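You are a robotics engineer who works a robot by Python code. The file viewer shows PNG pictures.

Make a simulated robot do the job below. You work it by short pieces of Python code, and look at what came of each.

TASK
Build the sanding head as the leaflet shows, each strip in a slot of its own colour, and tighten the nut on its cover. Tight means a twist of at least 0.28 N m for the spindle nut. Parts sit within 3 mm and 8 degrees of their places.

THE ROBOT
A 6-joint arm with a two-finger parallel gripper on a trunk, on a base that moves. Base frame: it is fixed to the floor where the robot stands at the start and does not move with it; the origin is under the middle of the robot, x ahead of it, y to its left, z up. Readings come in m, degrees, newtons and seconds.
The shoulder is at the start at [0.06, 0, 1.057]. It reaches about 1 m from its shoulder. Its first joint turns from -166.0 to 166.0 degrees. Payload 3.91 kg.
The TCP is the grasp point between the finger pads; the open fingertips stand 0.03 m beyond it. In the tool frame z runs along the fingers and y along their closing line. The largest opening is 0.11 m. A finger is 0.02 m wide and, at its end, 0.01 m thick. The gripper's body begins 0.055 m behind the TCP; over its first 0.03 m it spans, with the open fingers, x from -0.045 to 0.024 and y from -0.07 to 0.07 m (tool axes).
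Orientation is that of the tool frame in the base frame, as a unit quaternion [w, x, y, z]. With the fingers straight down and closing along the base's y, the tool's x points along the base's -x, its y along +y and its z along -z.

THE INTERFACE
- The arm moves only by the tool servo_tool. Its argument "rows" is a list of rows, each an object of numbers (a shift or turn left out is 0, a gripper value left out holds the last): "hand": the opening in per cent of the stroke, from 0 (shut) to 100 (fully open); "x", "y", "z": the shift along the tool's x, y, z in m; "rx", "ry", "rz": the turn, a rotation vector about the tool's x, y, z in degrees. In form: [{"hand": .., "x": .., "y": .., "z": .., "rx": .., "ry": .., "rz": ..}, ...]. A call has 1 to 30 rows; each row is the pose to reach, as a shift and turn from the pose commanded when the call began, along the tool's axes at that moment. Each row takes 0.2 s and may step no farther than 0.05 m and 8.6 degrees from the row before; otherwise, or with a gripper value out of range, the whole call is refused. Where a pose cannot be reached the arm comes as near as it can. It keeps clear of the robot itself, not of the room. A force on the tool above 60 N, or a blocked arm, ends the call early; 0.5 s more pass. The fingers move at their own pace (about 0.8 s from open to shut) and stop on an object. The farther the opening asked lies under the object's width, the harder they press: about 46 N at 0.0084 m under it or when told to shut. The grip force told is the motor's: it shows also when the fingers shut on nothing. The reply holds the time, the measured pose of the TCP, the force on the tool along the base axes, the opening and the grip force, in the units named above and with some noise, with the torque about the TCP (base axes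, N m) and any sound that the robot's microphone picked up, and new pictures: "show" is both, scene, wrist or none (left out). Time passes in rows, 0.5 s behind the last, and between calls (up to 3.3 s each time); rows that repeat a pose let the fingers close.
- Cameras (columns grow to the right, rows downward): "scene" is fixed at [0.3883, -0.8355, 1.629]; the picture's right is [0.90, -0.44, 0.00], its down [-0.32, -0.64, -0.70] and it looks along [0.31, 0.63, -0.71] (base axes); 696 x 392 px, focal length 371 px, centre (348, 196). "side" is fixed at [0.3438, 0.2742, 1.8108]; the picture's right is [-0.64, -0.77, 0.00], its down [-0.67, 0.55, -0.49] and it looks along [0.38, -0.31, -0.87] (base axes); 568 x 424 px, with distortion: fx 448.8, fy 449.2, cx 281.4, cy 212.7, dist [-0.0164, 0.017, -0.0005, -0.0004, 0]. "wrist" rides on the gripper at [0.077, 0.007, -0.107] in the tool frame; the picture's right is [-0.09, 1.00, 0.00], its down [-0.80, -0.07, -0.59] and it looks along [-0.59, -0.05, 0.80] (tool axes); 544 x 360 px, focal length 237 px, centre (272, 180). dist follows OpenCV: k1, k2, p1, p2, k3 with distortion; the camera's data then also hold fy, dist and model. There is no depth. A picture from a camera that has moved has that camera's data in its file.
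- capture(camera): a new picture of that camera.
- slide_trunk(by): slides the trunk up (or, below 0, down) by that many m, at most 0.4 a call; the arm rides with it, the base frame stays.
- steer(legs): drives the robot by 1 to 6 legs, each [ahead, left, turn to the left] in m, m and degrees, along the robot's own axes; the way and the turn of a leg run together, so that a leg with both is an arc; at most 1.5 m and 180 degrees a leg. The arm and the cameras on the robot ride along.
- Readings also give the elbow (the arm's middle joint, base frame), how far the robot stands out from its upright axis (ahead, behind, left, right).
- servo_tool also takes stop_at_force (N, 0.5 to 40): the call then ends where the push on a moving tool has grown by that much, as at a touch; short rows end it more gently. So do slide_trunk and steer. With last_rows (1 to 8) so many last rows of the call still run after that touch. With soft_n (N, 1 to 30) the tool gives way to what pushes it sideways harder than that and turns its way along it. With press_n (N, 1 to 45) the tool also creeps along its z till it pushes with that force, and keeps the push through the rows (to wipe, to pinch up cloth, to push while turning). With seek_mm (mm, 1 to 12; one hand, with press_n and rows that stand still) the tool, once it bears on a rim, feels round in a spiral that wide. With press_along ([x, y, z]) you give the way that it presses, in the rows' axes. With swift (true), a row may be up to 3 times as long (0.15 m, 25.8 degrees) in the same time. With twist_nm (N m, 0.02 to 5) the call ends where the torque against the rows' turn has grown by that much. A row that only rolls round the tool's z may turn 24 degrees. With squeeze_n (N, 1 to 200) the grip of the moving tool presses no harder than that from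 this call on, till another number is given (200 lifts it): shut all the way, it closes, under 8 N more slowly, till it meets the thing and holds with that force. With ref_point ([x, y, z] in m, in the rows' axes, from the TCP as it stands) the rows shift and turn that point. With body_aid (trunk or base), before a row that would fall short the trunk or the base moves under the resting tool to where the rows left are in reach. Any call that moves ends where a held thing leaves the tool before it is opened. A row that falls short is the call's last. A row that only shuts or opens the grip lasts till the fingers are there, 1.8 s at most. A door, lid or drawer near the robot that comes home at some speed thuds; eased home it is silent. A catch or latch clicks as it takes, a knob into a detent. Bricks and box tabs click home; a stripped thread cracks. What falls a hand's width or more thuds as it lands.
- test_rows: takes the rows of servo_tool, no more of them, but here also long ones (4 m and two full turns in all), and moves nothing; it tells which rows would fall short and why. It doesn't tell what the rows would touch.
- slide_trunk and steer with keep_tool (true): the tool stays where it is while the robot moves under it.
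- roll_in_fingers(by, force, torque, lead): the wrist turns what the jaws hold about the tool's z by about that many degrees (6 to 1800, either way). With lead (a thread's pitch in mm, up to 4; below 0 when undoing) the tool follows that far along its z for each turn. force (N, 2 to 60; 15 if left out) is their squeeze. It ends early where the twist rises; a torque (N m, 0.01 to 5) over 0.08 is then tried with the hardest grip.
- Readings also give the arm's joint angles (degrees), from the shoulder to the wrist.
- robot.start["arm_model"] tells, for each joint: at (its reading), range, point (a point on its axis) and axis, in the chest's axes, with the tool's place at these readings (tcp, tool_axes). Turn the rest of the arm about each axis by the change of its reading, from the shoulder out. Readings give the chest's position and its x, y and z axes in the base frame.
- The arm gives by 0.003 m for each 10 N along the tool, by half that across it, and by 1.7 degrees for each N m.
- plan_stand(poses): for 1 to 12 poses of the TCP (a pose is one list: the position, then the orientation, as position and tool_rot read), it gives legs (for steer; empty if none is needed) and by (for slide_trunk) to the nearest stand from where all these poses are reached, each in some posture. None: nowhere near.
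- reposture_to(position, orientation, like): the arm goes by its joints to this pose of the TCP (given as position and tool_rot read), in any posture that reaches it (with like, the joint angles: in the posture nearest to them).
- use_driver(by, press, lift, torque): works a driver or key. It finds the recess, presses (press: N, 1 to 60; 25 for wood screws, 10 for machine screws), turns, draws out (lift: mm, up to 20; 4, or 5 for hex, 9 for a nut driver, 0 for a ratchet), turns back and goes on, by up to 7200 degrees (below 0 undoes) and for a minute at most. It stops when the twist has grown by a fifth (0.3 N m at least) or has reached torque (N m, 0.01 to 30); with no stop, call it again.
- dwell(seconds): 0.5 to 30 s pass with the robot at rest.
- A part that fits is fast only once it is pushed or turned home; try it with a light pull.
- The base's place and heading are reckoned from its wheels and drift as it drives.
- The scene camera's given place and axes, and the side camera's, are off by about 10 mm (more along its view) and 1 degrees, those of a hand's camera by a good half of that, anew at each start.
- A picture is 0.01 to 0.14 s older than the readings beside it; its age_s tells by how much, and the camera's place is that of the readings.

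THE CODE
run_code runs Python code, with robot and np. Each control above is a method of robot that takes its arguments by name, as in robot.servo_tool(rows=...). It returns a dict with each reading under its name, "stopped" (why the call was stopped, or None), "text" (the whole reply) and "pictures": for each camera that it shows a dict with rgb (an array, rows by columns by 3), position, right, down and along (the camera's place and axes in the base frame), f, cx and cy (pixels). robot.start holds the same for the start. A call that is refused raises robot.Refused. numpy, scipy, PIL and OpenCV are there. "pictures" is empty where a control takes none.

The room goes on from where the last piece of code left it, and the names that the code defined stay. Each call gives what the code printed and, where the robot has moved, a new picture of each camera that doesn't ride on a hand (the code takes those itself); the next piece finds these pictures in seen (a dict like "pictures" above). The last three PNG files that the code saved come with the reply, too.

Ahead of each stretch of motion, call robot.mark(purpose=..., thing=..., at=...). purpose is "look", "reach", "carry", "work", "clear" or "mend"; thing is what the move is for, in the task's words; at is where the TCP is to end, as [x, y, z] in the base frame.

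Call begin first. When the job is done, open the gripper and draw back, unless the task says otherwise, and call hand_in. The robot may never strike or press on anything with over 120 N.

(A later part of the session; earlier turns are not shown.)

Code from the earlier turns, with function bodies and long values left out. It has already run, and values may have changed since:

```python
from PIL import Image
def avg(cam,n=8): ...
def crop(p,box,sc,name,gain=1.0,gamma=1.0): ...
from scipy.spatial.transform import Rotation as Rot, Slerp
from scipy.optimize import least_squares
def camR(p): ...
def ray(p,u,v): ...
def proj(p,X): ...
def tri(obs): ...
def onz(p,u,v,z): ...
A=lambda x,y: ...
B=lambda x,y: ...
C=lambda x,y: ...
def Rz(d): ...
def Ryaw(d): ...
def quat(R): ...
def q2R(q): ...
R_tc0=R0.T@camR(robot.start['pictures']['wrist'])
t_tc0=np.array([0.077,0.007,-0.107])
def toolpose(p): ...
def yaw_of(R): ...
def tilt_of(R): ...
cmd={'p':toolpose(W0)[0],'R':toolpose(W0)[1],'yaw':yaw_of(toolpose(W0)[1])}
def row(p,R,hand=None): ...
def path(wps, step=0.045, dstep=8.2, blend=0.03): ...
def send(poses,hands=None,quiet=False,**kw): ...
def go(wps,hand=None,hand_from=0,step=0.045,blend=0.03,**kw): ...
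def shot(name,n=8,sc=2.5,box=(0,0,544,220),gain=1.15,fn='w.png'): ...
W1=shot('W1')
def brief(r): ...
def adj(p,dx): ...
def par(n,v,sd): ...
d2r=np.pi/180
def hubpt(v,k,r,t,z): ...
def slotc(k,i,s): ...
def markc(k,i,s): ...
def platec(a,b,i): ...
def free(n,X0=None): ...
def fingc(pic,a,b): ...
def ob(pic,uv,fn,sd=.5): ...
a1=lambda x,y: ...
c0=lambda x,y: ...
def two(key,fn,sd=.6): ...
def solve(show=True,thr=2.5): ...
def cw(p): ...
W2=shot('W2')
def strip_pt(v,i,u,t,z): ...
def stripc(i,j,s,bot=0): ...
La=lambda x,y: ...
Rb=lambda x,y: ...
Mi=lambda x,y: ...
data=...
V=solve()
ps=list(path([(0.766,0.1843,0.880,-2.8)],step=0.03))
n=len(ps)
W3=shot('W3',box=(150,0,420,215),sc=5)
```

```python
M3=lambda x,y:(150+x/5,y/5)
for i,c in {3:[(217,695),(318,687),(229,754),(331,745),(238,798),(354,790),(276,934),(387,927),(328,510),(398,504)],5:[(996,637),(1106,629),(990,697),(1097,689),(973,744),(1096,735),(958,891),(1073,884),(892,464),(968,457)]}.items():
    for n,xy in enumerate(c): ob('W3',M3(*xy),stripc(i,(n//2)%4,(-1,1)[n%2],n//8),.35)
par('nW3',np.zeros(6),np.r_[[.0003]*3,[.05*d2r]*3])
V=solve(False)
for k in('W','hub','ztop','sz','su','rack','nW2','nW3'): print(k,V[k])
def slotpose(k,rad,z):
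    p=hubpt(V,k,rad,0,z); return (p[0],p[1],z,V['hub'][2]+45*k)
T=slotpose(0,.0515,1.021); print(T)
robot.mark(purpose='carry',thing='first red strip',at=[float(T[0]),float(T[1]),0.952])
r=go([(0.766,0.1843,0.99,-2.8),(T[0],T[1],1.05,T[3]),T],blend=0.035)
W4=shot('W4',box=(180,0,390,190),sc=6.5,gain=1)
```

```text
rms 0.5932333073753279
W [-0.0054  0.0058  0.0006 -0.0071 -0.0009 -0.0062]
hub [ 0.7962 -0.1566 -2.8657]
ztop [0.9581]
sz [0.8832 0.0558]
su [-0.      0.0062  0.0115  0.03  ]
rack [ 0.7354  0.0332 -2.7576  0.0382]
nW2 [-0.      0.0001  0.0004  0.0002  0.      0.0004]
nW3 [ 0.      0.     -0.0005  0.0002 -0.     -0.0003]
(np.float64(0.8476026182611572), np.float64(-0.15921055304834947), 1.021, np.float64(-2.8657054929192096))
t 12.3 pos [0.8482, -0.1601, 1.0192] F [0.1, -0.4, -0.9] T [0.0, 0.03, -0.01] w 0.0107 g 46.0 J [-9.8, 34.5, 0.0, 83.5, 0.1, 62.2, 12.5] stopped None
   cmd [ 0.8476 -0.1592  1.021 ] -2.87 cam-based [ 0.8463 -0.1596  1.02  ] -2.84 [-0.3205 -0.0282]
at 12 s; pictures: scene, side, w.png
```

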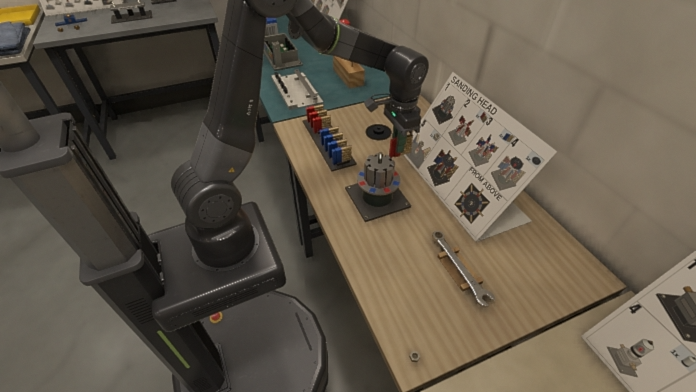

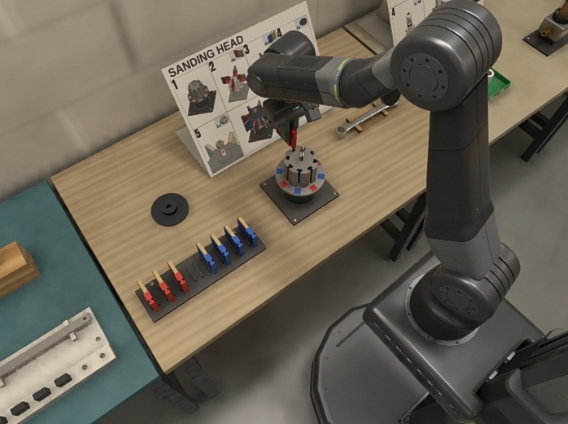

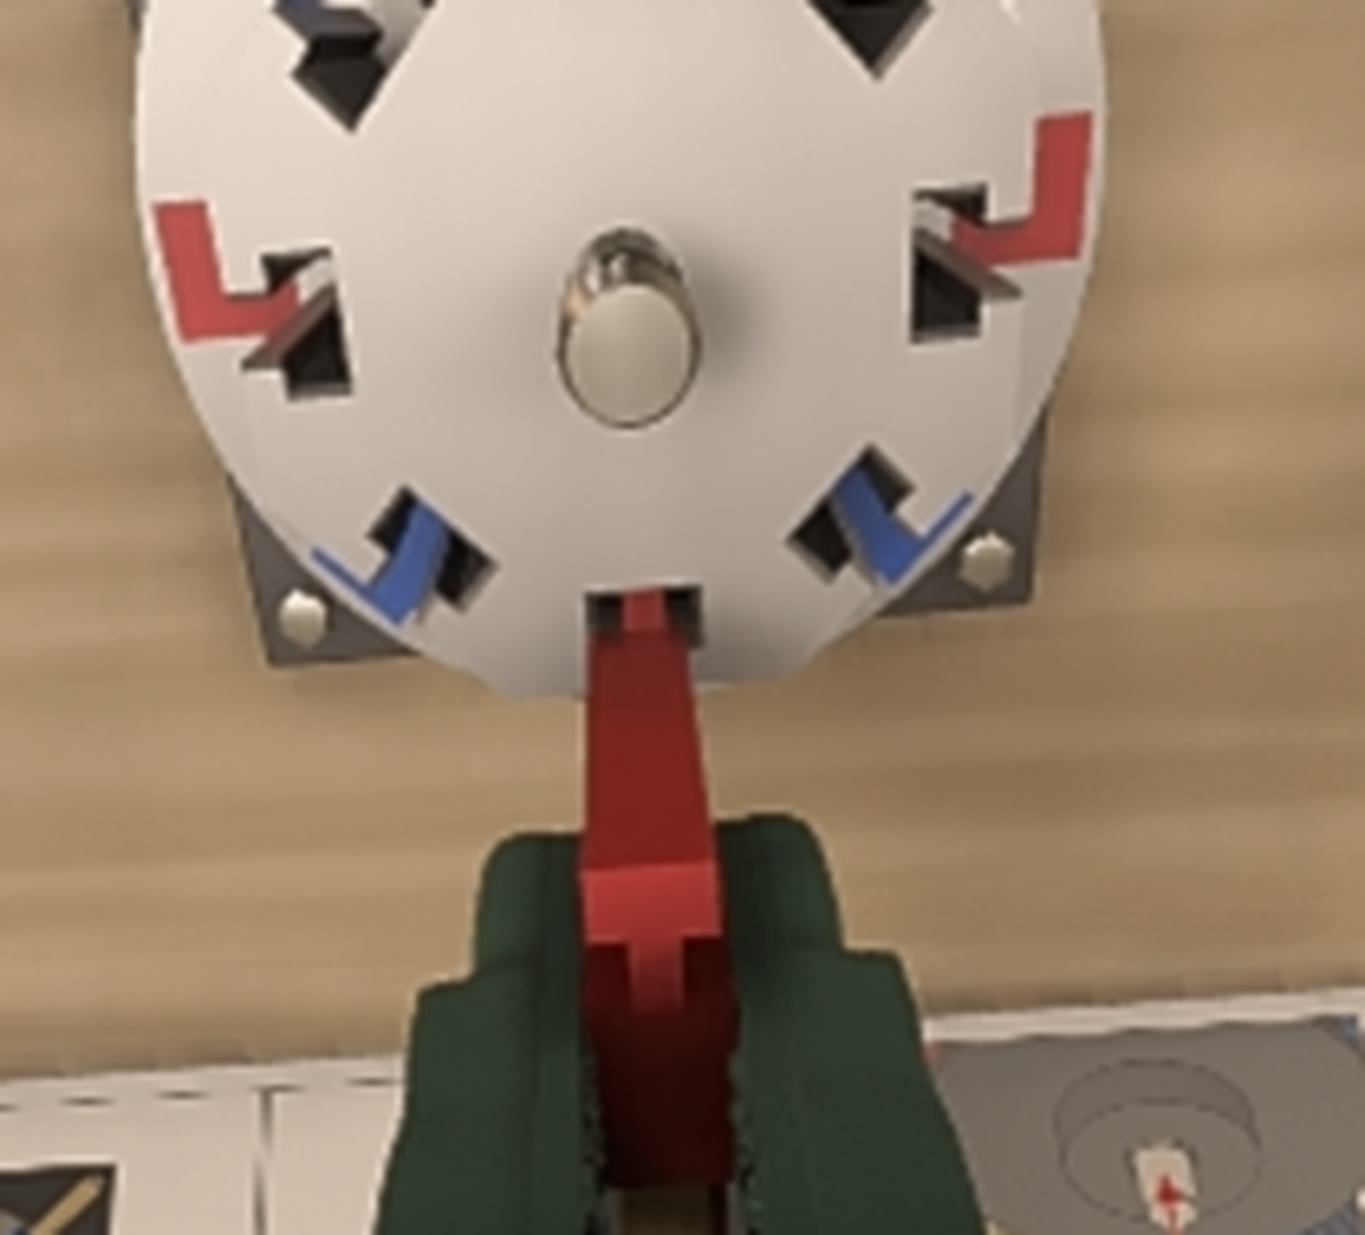

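```python
from scipy.ndimage import map_coordinates
from PIL import ImageDraw
M4=lambda x,y:(180+x/6.5,y/6.5)
for k,i,s_,xy in [(0,0,-1,(584,591)),(0,0,1,(705,585)),(0,1,1,(705,647)),(1,0,-1,(784,539)),(1,0,1,(871,442)),(1,1,1,(914,488)),(1,1,-1,(830,584)),
 (2,0,-1,(909,344)),(2,0,1,(912,190)),(2,1,-1,(981,340)),(2,1,1,(989,184)),(2,2,-1,(1026,298)),(3,0,-1,(877,81)),(3,1,-1,(934,8)),(5,0,1,(354,134)),(5,1,1,(290,72)),
 (6,0,-1,(331,249)),(6,0,1,(355,396)),(6,1,-1,(260,255)),(6,1,1,(286,402)),(6,2,1,(238,370)),(7,0,-1,(406,485)),(7,0,1,(500,565)),(7,1,-1,(366,535)),(7,1,1,(461,614))]: ob('W4',M4(*xy),slotc(k,i,s_),.35)
for k,i,s_,xy in [(6,1,-1,(153,204)),(6,1,1,(184,344)),(2,1,1,(1093,111)),(2,1,-1,(1081,256))]: ob('W4',M4(*xy),markc(k,i,s_),.35)
ob('W4',M4(630,353),lambda v:hubpt(v,0,0,0,v['zsp'][0]))
ob('W4',M4(268,667),platec(1,-1,0)); ob('W4',M4(1034,601),platec(1,1,0)); ob('W4',M4(302,618),platec(1,-1,1)); ob('W4',M4(987,559),platec(1,1,1))
par('nW4',np.zeros(6),np.r_[[.0003]*3,[.05*d2r]*3])
V=solve(False)
for k in('W','hub','ztop','zsp','slot','sz','nW1','nW4'): print(k,V[k])
def edges(img,a,b,half=2.5,sp=1.0,trim=1.2,sign=0,w=None):
    L=np.linalg.norm(b-a)
    if L<2*trim+.5: return []
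    d=(b-a)/L; nrm=np.array([-d[1],d[0]]); out=[]
    ss=np.arange(-half-1,half+1.01,.25)
    for t in np.linspace(trim,L-trim,max(2,int((L-2*trim)/sp)+1)):
        P=a+d*t+ss[:,None]*nrm
        if P.min()<1 or P[:,0].max()>img.shape[1]-1 or P[:,1].max()>img.shape[0]-1: continue
        pr=np.stack([map_coordinates(img[...,c],[P[:,1]-.5,P[:,0]-.5],order=1) for c in range(3)],1)
        df=pr[4:]-pr[:-4]; sm=ss[2:-2]
        g=np.linalg.norm(df,axis=1) if sign==0 else np.maximum(0,sign*(df@(np.ones(3)/1.7 if w is None else w)))
        j=np.argmax(g*(abs(sm)<=half))
        if g[j]<14: continue
        m=(abs(sm-sm[j])<=1.25)*np.maximum(g-.25*g[j],0)
        out.append((t/L,a+d*t+nrm*(m@sm)/m.sum()))
    return out
def efit(pic,cam,segfn,x0,sd,halfs=(3,2,1.5),keep=None):
    img=pic['rgb'].astype(float); x=np.array(x0,float); x0=x.copy(); sd=np.array(sd,float)
    for half in halfs:
        E=[]
        for i,sg in enumerate(segfn(x)):
            a,b=proj(cam,sg[:2])
            E+=[(i,t,q) for t,q in edges(img,a,b,half,sign=sg[2] if len(sg)>2 else 0) if keep is None or keep(q)]
        I=np.array([e[0] for e in E]); Q=np.array([e[2] for e in E])
        def res(x):
            S=segfn(x); a=proj(cam,[s[0] for s in S])[I]; b=proj(cam,[s[1] for s in S])[I]; d=b-a; d/=np.linalg.norm(d,axis=1)[:,None]
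            return np.r_[((Q-a)[:,1]*d[:,0]-(Q-a)[:,0]*d[:,1])/.4,(x-x0)/sd]
        so=least_squares(res,x,x_scale=sd,loss='cauchy',f_scale=1.5); x=so.x
    rr=res(x)[:len(E)]*.4
    return x,Q,np.median(abs(rr))
def draw(pic,cam,segs,Q,box,sc,fn,gain=1):
    crop(pic,box,sc,fn,gain); im=Image.open(fn); dr=ImageDraw.Draw(im); o=np.array(box[:2])
    for sg in segs:
        a,b=(proj(cam,sg[:2])-o)*sc; dr.line([*a,*b],fill=(0,255,0))
    for q in Q: q=(q-o)*sc; dr.ellipse([q[0]-1,q[1]-1,q[0]+1,q[1]+1],fill=(255,255,0))
    im.save(fn)
SL=[.0281,.0348,.0061]
def hubsegs(x,ks=range(8)):
    v={'hub':x[:3]}; S=[]; r0,r1,hw=SL if len(x)<7 else x[4:7]
    for k in ks:
        c=lambda r,t:hubpt(v,k,r,t,x[3])
        S+=[(c(r1,-.0033),c(r1,-hw),1),(c(r1,-hw),c(r0,-hw),1),(c(r0,-hw),c(r0,hw),1),(c(r0,hw),c(r1,hw),1),(c(r1,hw),c(r1,.0033),1)]
    return S
CT=adj(dict(position=t_tc0,right=R_tc0[:,0],down=R_tc0[:,1],along=R_tc0[:,2],f=236.6,cx=272.,cy=180.),V['W'])
def held_pt(x,u,t,d):  # x: back-top of foot in the tool frame, pitch, roll, yaw
    return np.array(x[:3])+Rot.from_rotvec([x[4],x[3],x[5]],degrees=True).apply([-u,t,d])
def heldsegs(x):
    c=lambda u,t,d:held_pt(x,u,t,d); w=.005; h=V['sz'][1]
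    return [(c(0,-w,0),c(0,-w,h)),(c(0,w,0),c(0,w,h)),(c(0,-w,h),c(0,w,h)),(c(0,-w,0),c(0,w,0)),(c(0,-w,0),c(.006,-w,0)),(c(0,w,0),c(.006,w,0)),(c(.006,-w,0),c(.006,-.002,0)),(c(.006,w,0),c(.006,.002,0)),(c(.0297,-.005,0),c(.0297,.004,0))]
for nm,pic in(('W1',W1),('W4',W4)):
    x,Q,e=efit(pic,cw(pic),hubsegs,[*V['hub'],V['ztop'][0],*SL],[.003,.003,1,.0002,.001,.001,.001]); print(nm,x*1000,len(Q),e)
draw(W4,cw(W4),hubsegs(x),Q,(210,0,350,115),9,'a.png')
for nm,pic in(('W3',W3),('W4',W4)):
    h,Q,e=efit(pic,CT,heldsegs,[.0225,0,-.005,0,0,0],[.003,.001,.001,.3,.3,.5]); print(nm,h[:3]*1000,h[3:],len(Q),e)
draw(W4,CT,heldsegs(h),Q,(240,80,320,190),9,'b.png',1.5)
tp,tR=toolpose(W4); print('foot centre low',tp+tR@held_pt(h,.003,0,.056),'top',tp+tR@held_pt(h,.003,0,0),'slot centre',hubpt({'hub':x[:3]},0,.0315,0,x[3]))
S4=avg('scene',8); crop(S4,(355,105,430,200),11,'c.png',1.4)
```

```text
rms 0.6002475711377925
W [-0.0058  0.006   0.0007 -0.0078  0.0002 -0.0062]
hub [ 0.7962 -0.1566 -2.8307]
ztop [0.958]
zsp [0.9906]
slot [0.028  0.0349 0.0391 0.0064 0.0033]
sz [0.8833 0.0558]
nW1 [ 0.0002 -0.0001 -0.     -0.0001  0.0001  0.0001]
nW4 [-0.0003  0.0004  0.0003 -0.0011  0.0001  0.0001]
W1 [  797.9635  -156.1291 -2531.5015   958.0098    28.6212    32.9137     6.2016] 58 0.425130511750737
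W4 [  796.063   -157.8392 -1385.9677   958.0121    28.4542    34.8        4.2357] 65 0.6938741267564676
W3 [22.6487 -0.1466 -6.5687] [-0.4757  0.0113  0.1584] 133 0.1511540825409868
W4 [22.0985 -0.127  -5.6014] [-0.428   0.0955 -0.046 ] 127 0.15141548167227803
foot centre low [ 0.8273 -0.1589  0.9697] top [ 0.8272 -0.1587  1.0257] slot centre [ 0.8276 -0.1586  0.958 ]
at 12 s; pictures: a.png, b.png, c.png
```

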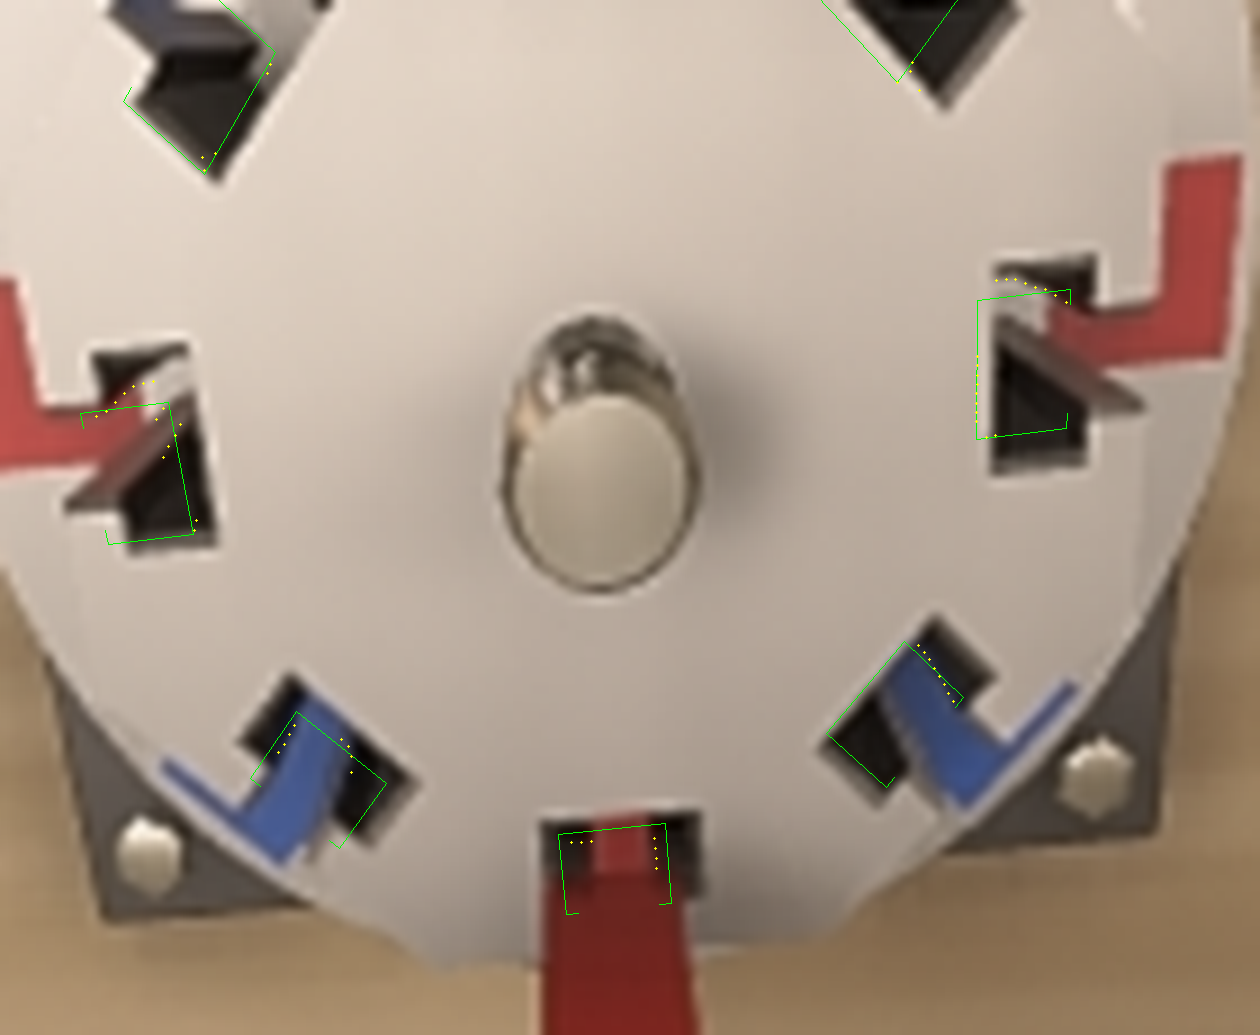

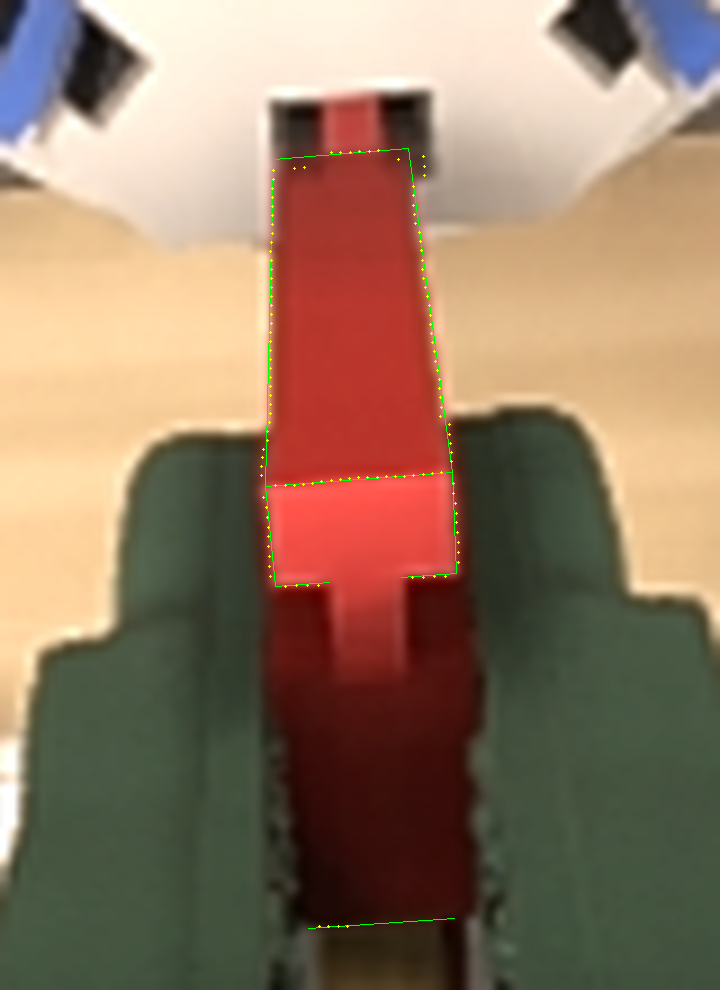

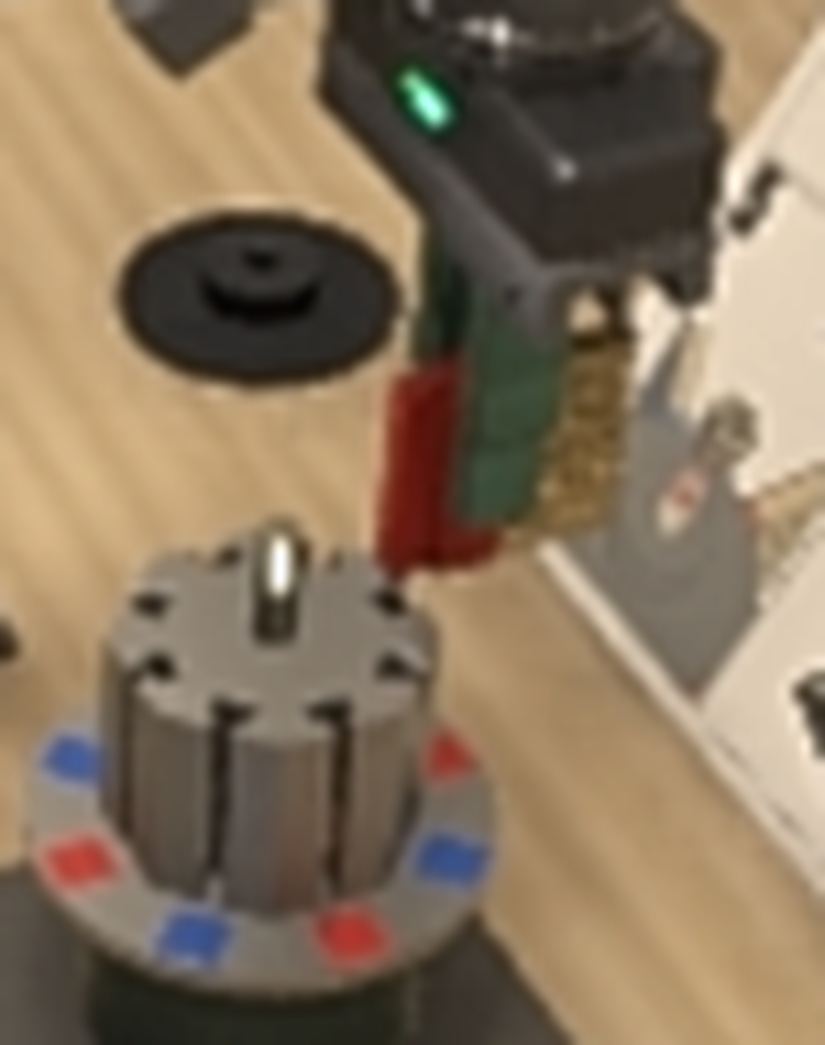

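```python
def hubsegs(x,ks=range(8)):
    v={'hub':x[:3]}; S=[]; r0,r1,hw=SL if len(x)<7 else x[4:7]
    for k in ks:
        c=lambda r,t:hubpt(v,k,r,t,x[3])
        S+=[(c(r1,-.0033),c(r1,-hw),-1),(c(r1,-hw),c(r0,-hw),-1),(c(r0,-hw),c(r0,hw),-1),(c(r0,hw),c(r1,hw),-1),(c(r1,hw),c(r1,.0033),-1)]
    return S
for nm,pic in(('W1',W1),('W4',W4)):
    x,Q,e=efit(pic,cw(pic),hubsegs,[*V['hub'],V['ztop'][0],*SL],[.003,.003,1,.00002,.001,.001,.001]); print(nm,x*1000,len(Q),e)
draw(W4,cw(W4),hubsegs(x),Q,(210,0,350,115),9,'a.png')
HH=.055
def heldsegs(x):
    c=lambda u,t,d:held_pt(x,u,t,d); w=.005; h=HH if len(x)<7 else x[6]
    return [(c(0,-w,0),c(0,-w,h)),(c(0,w,0),c(0,w,h)),(c(0,-w,h),c(0,w,h)),(c(0,-w,0),c(0,w,0)),(c(0,-w,0),c(.006,-w,0)),(c(0,w,0),c(.006,w,0)),(c(.006,-w,0),c(.006,-.002,0)),(c(.006,w,0),c(.006,.002,0))]
for nm,pic in(('W3',W3),('W4',W4)):
    h,Q,e=efit(pic,CT,heldsegs,[.0225,0,-.0049,0,0,0,.055],[.003,.001,.00002,.01,.3,.5,.003]); print(nm,h[:3]*1000,h[3:],len(Q),e)
tp,tR=toolpose(W4); print('foot centre low',tp+tR@held_pt(h,.003,0,.056),'top',tp+tR@held_pt(h,.003,0,0),'slot centre',hubpt({'hub':x[:3]},0,.0315,0,x[3]))
tp,tR=toolpose(W3); print(tp+tR@held_pt(h,0,0,0),strip_pt(V,4,0,0,V['sz'][0]))
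```

```text
W1 [  796.2934  -156.9685 -2930.8092   958.0106    28.1096    34.8566     6.2913] 290 0.09346421315623824
W4 [  795.612   -156.3144 -2865.0415   958.0106    28.0352    34.7848     6.3126] 260 0.09992061275774006
W3 [21.8353 -0.1581 -4.9043] [0.0005 0.0229 0.0663 0.055 ] 127 0.23983850578855415
W4 [21.7473 -0.1314 -4.9008] [-0.0003  0.0947 -0.0611  0.0549] 124 0.16482400365982108
foot centre low [ 0.8272 -0.1589  0.969 ] top [ 0.8276 -0.1588  1.025 ] slot centre [ 0.8271 -0.1579  0.958 ]
[0.7433 0.185  0.8833] [0.7429 0.1855 0.8833]
at 12 s; pictures: a.png
```

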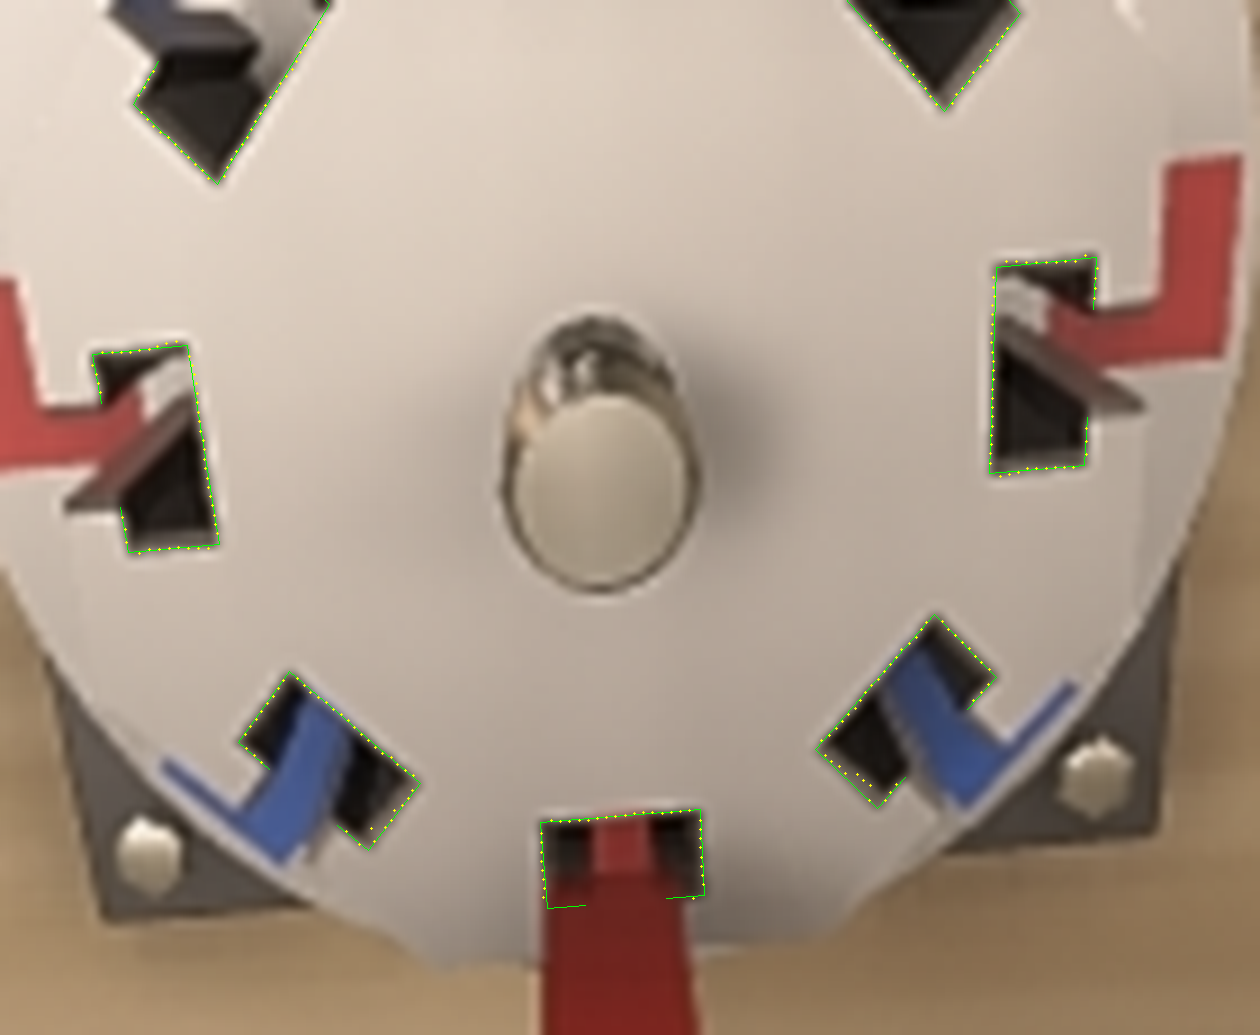

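```python
SL=[.02805,.03482,.0063]
robot.mark(purpose='carry',thing='first red strip',at=[0.8475,-0.158,0.952])
p=cmd['p']+[-.0001,.001,0]; y=cmd['yaw']
ps=[(p[0],p[1],z,y) for z in [1.019,1.016,1.012,1.008,1.0,0.99,0.98,0.97,0.96,0.956,0.953,0.951,0.949]]
r=send(ps,stop_at_force=6)
print(r['text'])
W5=shot('W5',box=(150,30,420,215),sc=5,gain=1.1)
```

```text
t 16.6 pos [0.8485, -0.1596, 0.9507] F [-0.3, -0.2, 0.0] T [0.02, -0.01, 0.0] w 0.0107 g 45.8 J [-10.0, 40.5, 0.0, 87.0, 0.1, 52.7, 12.6] stopped stopped in row 13: the force on the tool changed by as much as was asked; the commanded pose now lies on the row's line, as far along as the tool got
    {'stopped in row 13': "the force on the tool changed by as much as was asked; the commanded pose now lies on the row's line, as far along as the tool got"}
   cmd [ 0.8475 -0.1582  0.949 ] -2.87 cam-based [ 0.8452 -0.1589  0.951 ] -2.83 [-0.1766  0.075 ]
t: 16.6
position: [0.8485, -0.1596, 0.9507]
tool_rot: [-0.002, 0.026, 1.0, 0.0]
wrist_force: [-0.3, -0.2, 0.0]
torque: [0.02, -0.01, 0.0]
gripper_width: 0.0107
grip_force: 45.8
joint angles: [-10.0, 40.5, 0.0, 87.0, 0.1, 52.7, 12.6]
elbow: [0.5838, -0.1378, 1.4187]
joints allow a turn about the tool's z of: [160.0, -180.0]
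trunk travel left (down, up): [-0.472, 0.068]
robot x, y, heading: [0.2911, -0.1848, -0.1]
stands out: [0.607, 0.28, 0.28, 0.28]
chest position: [0.2883, -0.1793, 1.056]
chest axes: [[1.0, -0.0017, -0.0013], [0.0017, 1.0, -0.0002], [0.0013, 0.0002, 1.0]]
stopped in row 13: the force on the tool changed by as much as was asked; the commanded pose now lies on the row's line, as far along as the tool got
at 17 s; pictures: scene, side, w.png
```

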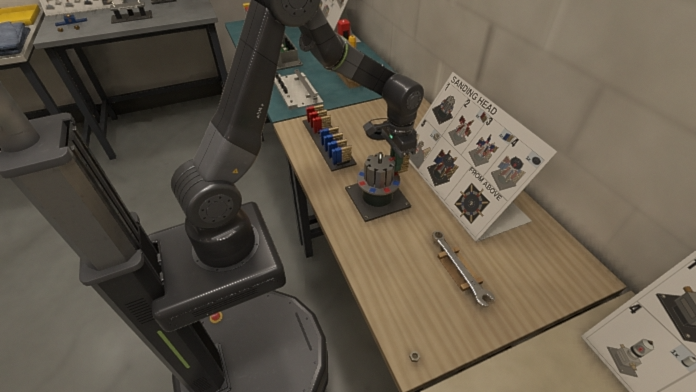

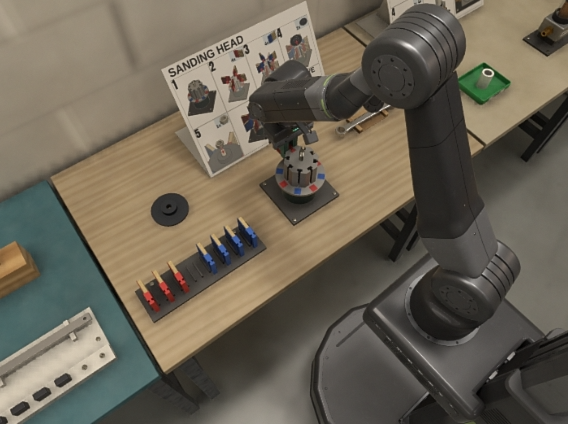

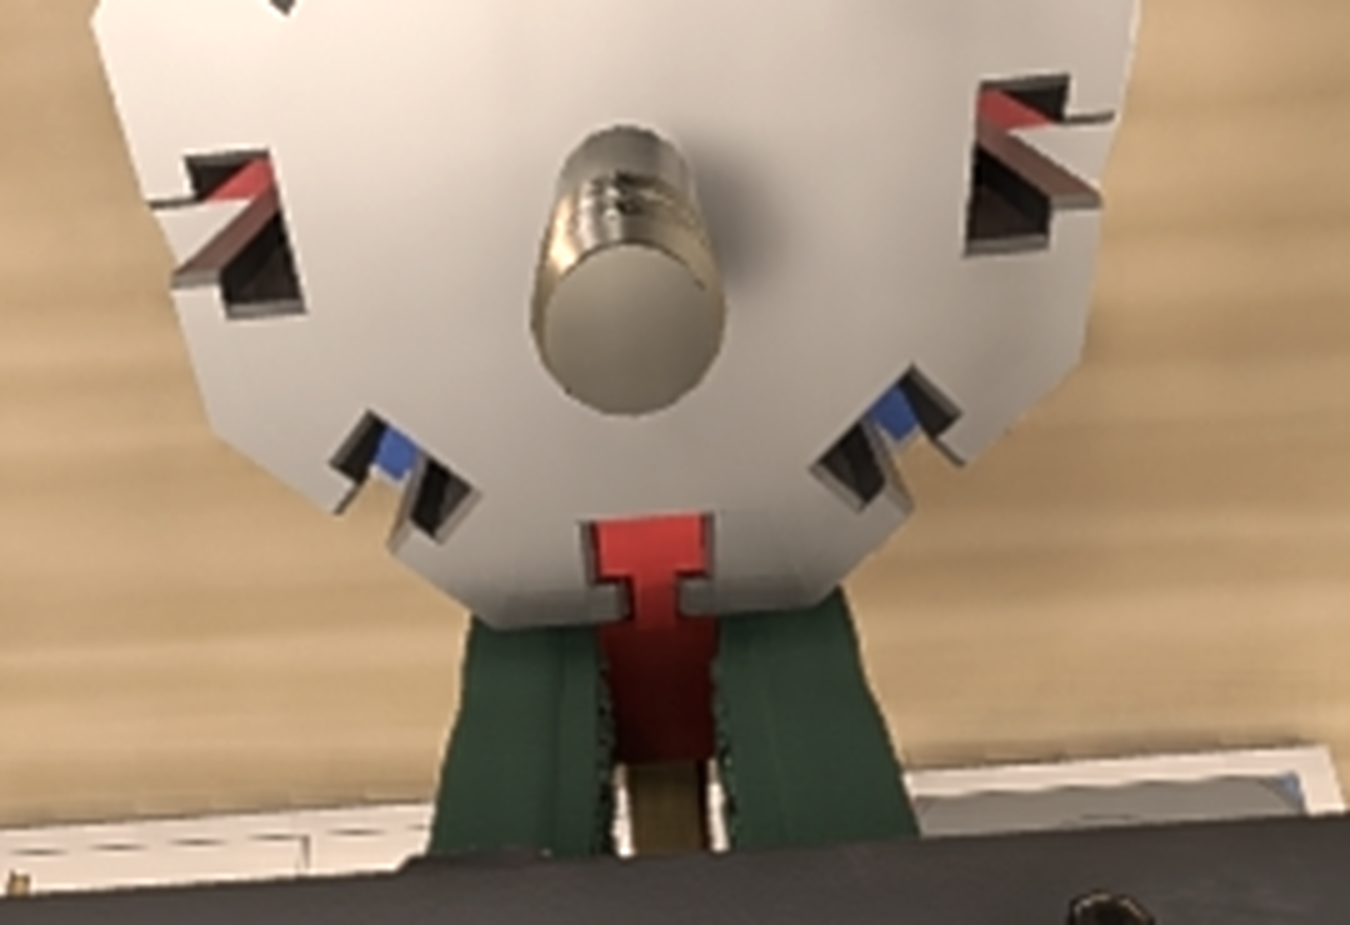

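```python
cmd['p'][2]=0.951
x5,Q,e=efit(W5,cw(W5),lambda x:hubsegs(x,[1,2,6,7]),[*V['hub'],V['ztop'][0]],[.003,.003,1,.003]); print('hub in W5',x5*1000,len(Q),e)
def fetch(i,name,prev):
    robot.mark(purpose='clear',thing=prev,at=[float(cmd['p'][0]),float(cmd['p'][1]),1.0])
    c=(*cmd['p'],cmd['yaw'])
    send([c],[21],quiet=True)
    g=strip_pt(V,i,.0232,0,0)+[0,-.0001,0]; ya=V['rack'][2]
    robot.mark(purpose='reach',thing=name,at=[float(g[0]),float(g[1]),0.88])
    ps=list(path([(c[0],c[1],1.055,c[3]),(c[0]*.5+g[0]*.5,c[1]*.5+g[1]*.5,1.04,c[3]*.5+ya*.5),(g[0],g[1],0.965,ya),(g[0],g[1],0.88,ya)],blend=.03))
    if len(ps)<=28: r=send(ps+[ps[-1]]*2,[None]*(len(ps)+1)+[0])
    else:
        r=send(ps)
        if r['stopped'] is None: r=send([ps[-1]],[0])
    return r
r=fetch(5,'second red strip','first red strip')
G=shot('Wg5',box=(150,30,420,215),sc=4); zg=r['tp'][2]
crop(avg('side',6),(250,115,360,225),8,'a.png',1.2)
```

```text
hub in W5 [  795.1127  -156.8591 -2806.9129   956.9529] 266 0.17157732647587032
t 21.5 pos [0.7689, 0.2225, 0.8803] F [0.7, 0.5, 0.6] T [-0.01, -0.01, 0.02] w 0.0108 g 46.3 J [-50.1, 55.0, 0.0, 72.4, 0.4, 52.9, 52.7] stopped None
    {'mean force': [-0.07, -0.44, -0.05]}
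   cmd [0.7679 0.2223 0.88  ] -2.74 cam-based [0.7678 0.2233 0.8807] -2.79 [-0.3619 -0.1061]
at 22 s; pictures: scene, side, w.png, a.png
```

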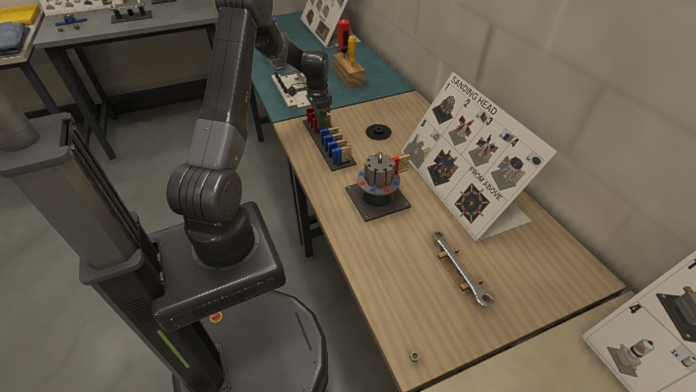

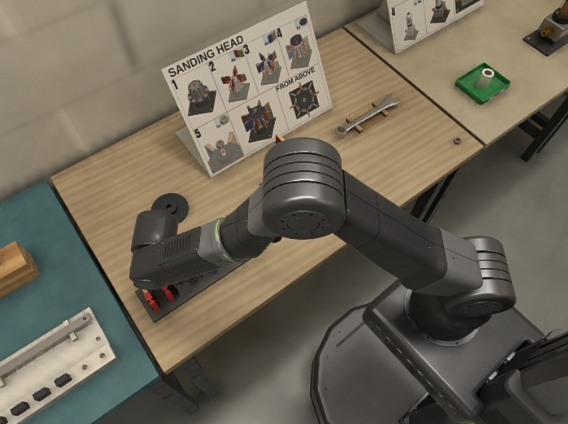

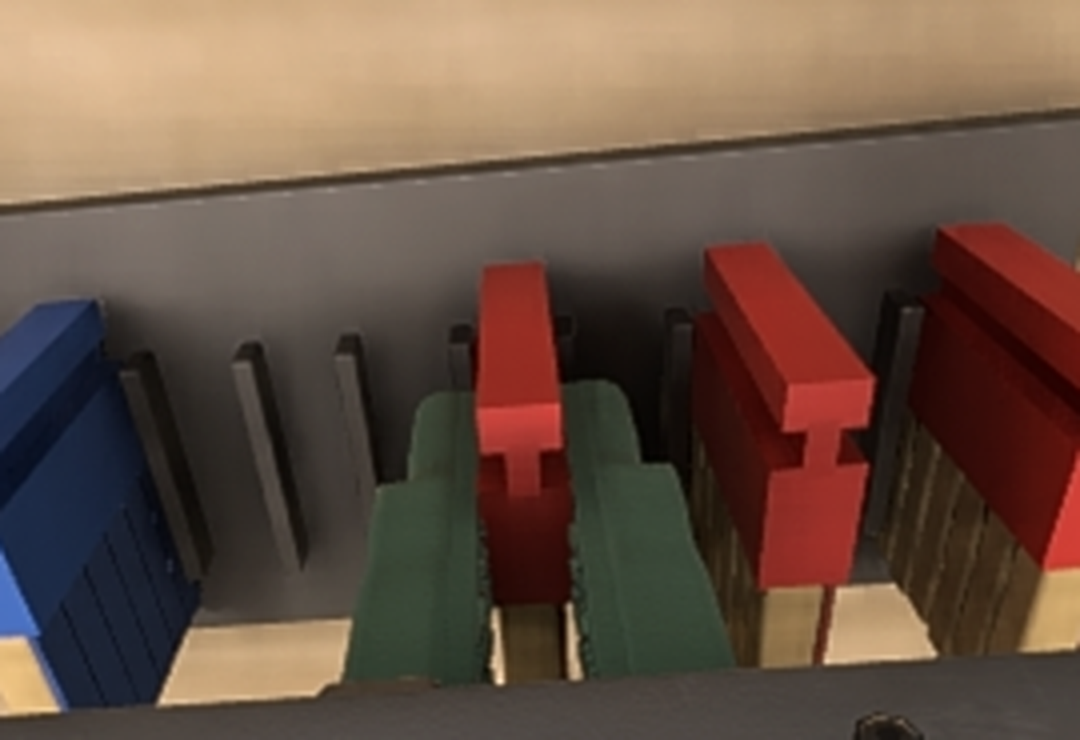

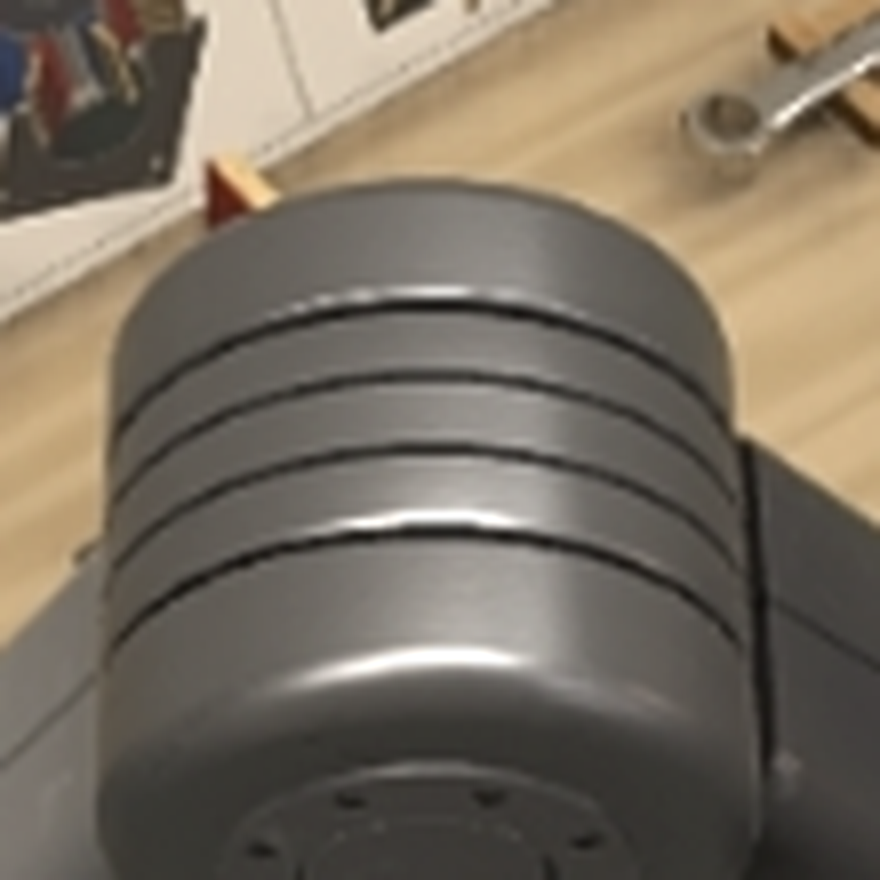

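```python
ZH=-.0042
def heldfit(pic):
    h,Q,e=efit(pic,CT,heldsegs,[.0222,0,ZH,0,0,0],[.003,.001,.00002,.6,.3,.5],halfs=(4,2,1.5)); return h,Q,e
def measure(pic,k,ks,show=True):
    c=cw(pic); tp,tR=toolpose(pic)
    z0=V['ztop'][0]+(tp[2]-(cmd['p'][2]-.0005))*.8
    x,Q,e=efit(pic,c,lambda x:hubsegs(x,ks),[*V['hub'],z0],[.003,.003,1,.0003],halfs=(4,3,2,1.5))
    h,Q2,e2=heldfit(pic); a=x[2]+45*k
    sc=hubpt({'hub':x[:3]},k,.0315,0,x[3])
    lo=tp+tR@held_pt(h,.003,0,.055); hi=tp+tR@held_pt(h,.003,0,0)
    print('hub',x*[1000,1000,1,1000],len(Q),round(e,2),'held',h[:3]*1000,h[3:],len(Q2),round(e2,2))
    print('foot-slot (radial,tangential,z) mm: low',Rz(-a)@(lo-sc)*1000,'top',Rz(-a)@(hi-sc)*1000,'dyaw',round((yaw_of(tR)-a+180)%360-180,2))
    if show:
        segs=hubsegs(x,ks)+[(tp+tR@s[0],tp+tR@s[1]) for s in heldsegs(h)]
        draw(pic,c,segs,np.r_[Q,Q2],(180,0,390,170),6,'w.png',1.05)
    return sc-lo,x,h
h,Q,e=heldfit(G); print(h,e,heldfit(W4)[0],heldfit(W5)[0])
def carry(k,name,h):
    T=slotpose(k,.0285+held_pt(h,0,0,.055)[0],1.019); c=(*cmd['p'],cmd['yaw'])
    robot.mark(purpose='carry',thing=name,at=[float(T[0]),float(T[1]),0.951])
    ps=path([(c[0],c[1],0.985,c[3]),(c[0]*.5+T[0]*.5,c[1]*.5+T[1]*.5,1.06,c[3]*.5+T[3]*.5),(T[0],T[1],1.06,T[3]),T],blend=.03)
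    assert len(ps)<=30,len(ps)
    t=robot.test_rows(rows=[row(q[:3],Ryaw(q[3])) for q in ps]); print(len(ps),t['text'])
    return ps
ps=carry(2,'second red strip',h)
r=send(ps)
H=shot('Wh2'); d,x,h=measure(H,2,[1,2,3,4,5,7])
```

```text
[ 0.0223 -0.0002 -0.0042 -0.1115 -0.2508  0.1794] 0.21334425130087792 [ 0.0214 -0.0001 -0.0042  0.0426  0.1051 -0.0632] [ 0.0213 -0.0002 -0.0042 -0.1158  0.2177 -0.0038]
16 every row is in reach
t 25.1 pos [0.7987, -0.1076, 1.02] F [0.4, -0.4, -0.3] T [0.02, 0.02, 0.0] w 0.0108 g 46.2 J [-17.4, 29.9, 0.0, 91.4, 0.2, 58.9, -69.8] stopped None
   cmd [ 0.7987 -0.1059  1.019 ] 87.17 cam-based [ 0.7976 -0.1064  1.0203] 87.06 [-0.3329  0.1754]
hub [ 795.4879 -154.7666   -2.9172  958.8162] 224 0.13 held [22.0222 -0.1678 -4.2008] [ 1.7954 -0.0635  0.0176] 115 0.19
foot-slot (radial,tangential,z) mm: low [-3.7268  0.5373 10.534 ] top [-2.1555  0.1479 65.5101] dyaw -0.02
at 25 s; pictures: scene, side, w.png
```

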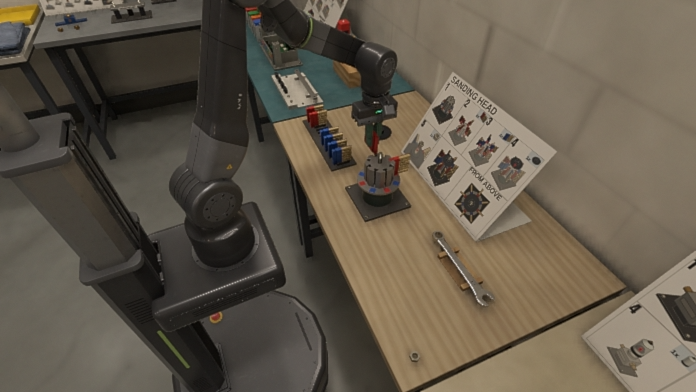

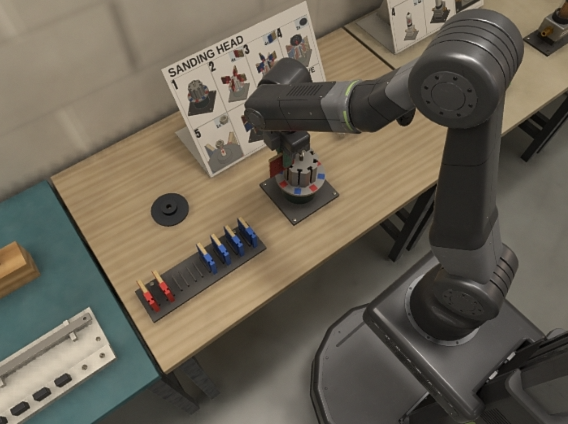

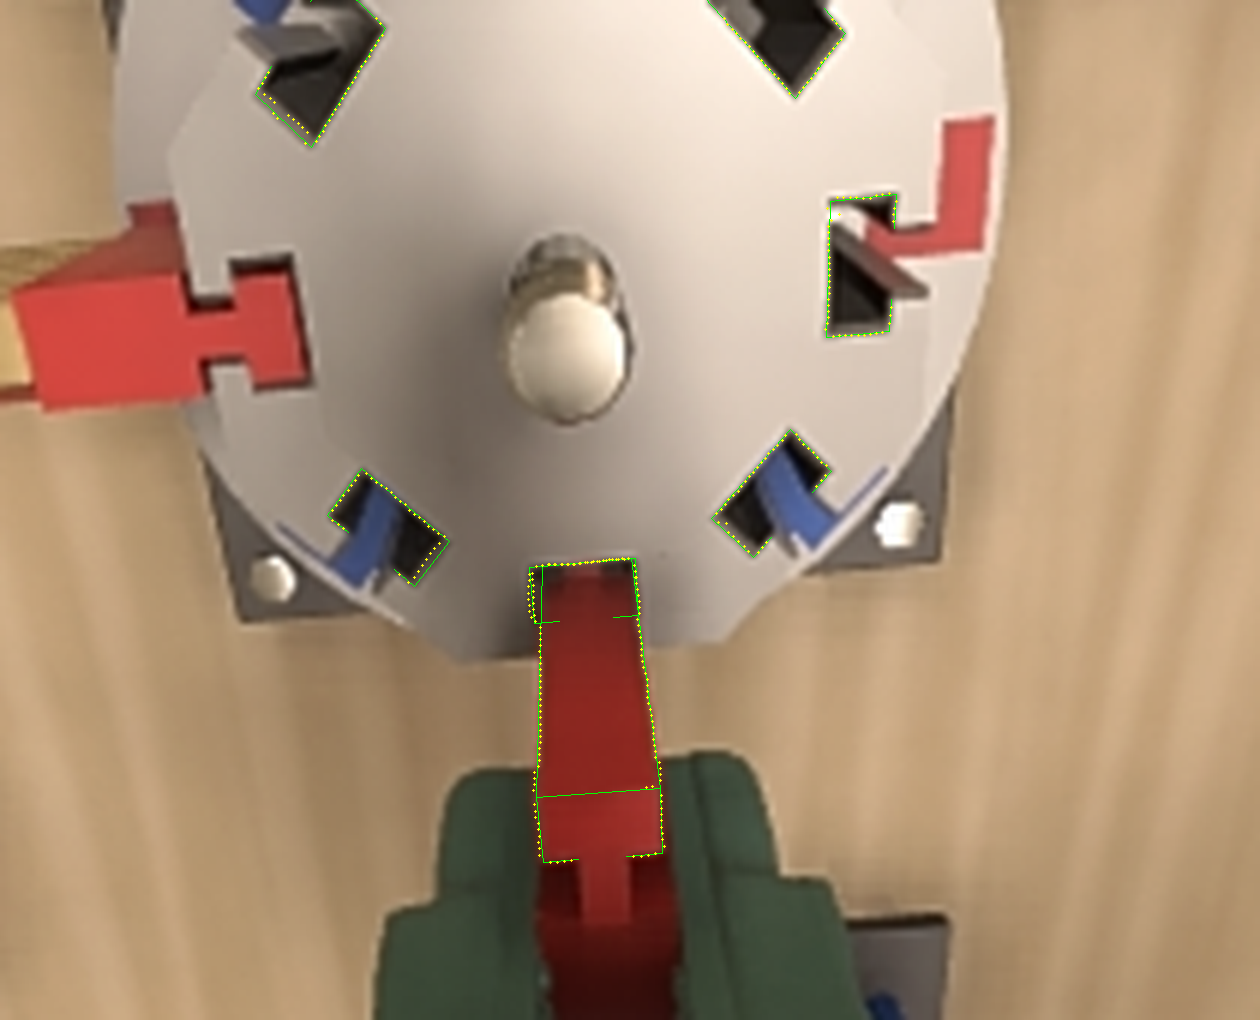

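```python
def chroma(pic):
    a=pic['rgb'].astype(float); m=a.mean(2,keepdims=True); return {'rgb':(a-m)*2.5+128}
def heldfit2(pic,h0):
    return efit(chroma(pic),CT,heldsegs,h0,[.001,.0005,.00002,.25,.2,.3],halfs=(1.5,1.25))
def measure(pic,k,ks,h0,show=True):
    c=cw(pic); tp,tR=toolpose(pic)
    z0=V['ztop'][0]+(tp[2]-(cmd['p'][2]-.0005))*.8
    x,Q,e=efit(pic,c,lambda x:hubsegs(x,ks),[*V['hub'],z0],[.003,.003,1,.0003],halfs=(4,3,2,1.5))
    h,Q2,e2=heldfit2(pic,h0); a=x[2]+45*k
    sc=hubpt({'hub':x[:3]},k,.0315,0,x[3])
    print('hub',x*[1000,1000,1,1000],len(Q),round(e,2),'held',h[:3]*1000,h[3:],len(Q2),round(e2,2),'at grip',h0[:3]*1000,h0[3:])
    los=[]
    for hh in(h,h0):
        lo=tp+tR@held_pt(hh,.003,0,.055); hi=tp+tR@held_pt(hh,.003,0,0); los.append(lo)
        print('foot-slot (radial,tangential,z) mm: low',Rz(-a)@(lo-sc)*1000,'top',Rz(-a)@(hi-sc)*1000,'dyaw',round((yaw_of(tR)-a+180)%360-180,2))
    if show:
        segs=hubsegs(x,ks)+[(tp+tR@s[0],tp+tR@s[1]) for s in heldsegs(h)]
        draw(pic,c,segs,np.r_[Q,Q2],(180,0,390,170),6,'w.png',1.05)
    return sc-np.mean(los,0),x,h
h0=heldfit(G)[0]
d,x,h=measure(H,2,[1,2,3,4,5,7],h0); print(d)
```

```text
hub [ 795.4879 -154.7666   -2.9172  958.8162] 224 0.13 held [22.1682 -0.0969 -4.2049] [-0.0612  0.1621  0.1746] 107 0.2 at grip [22.3486 -0.1919 -4.204 ] [-0.1115 -0.2508  0.1794]
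foot-slot (radial,tangential,z) mm: low [-2.0899  0.382  10.612 ] top [-2.3002  0.21   65.6113] dyaw -0.02
foot-slot (radial,tangential,z) mm: low [-2.2213  0.683  10.6156] top [-2.4807  0.1147 65.6121] dyaw -0.02
[ 0.0006  0.0021 -0.0106]
at 25 s; pictures: w.png
```

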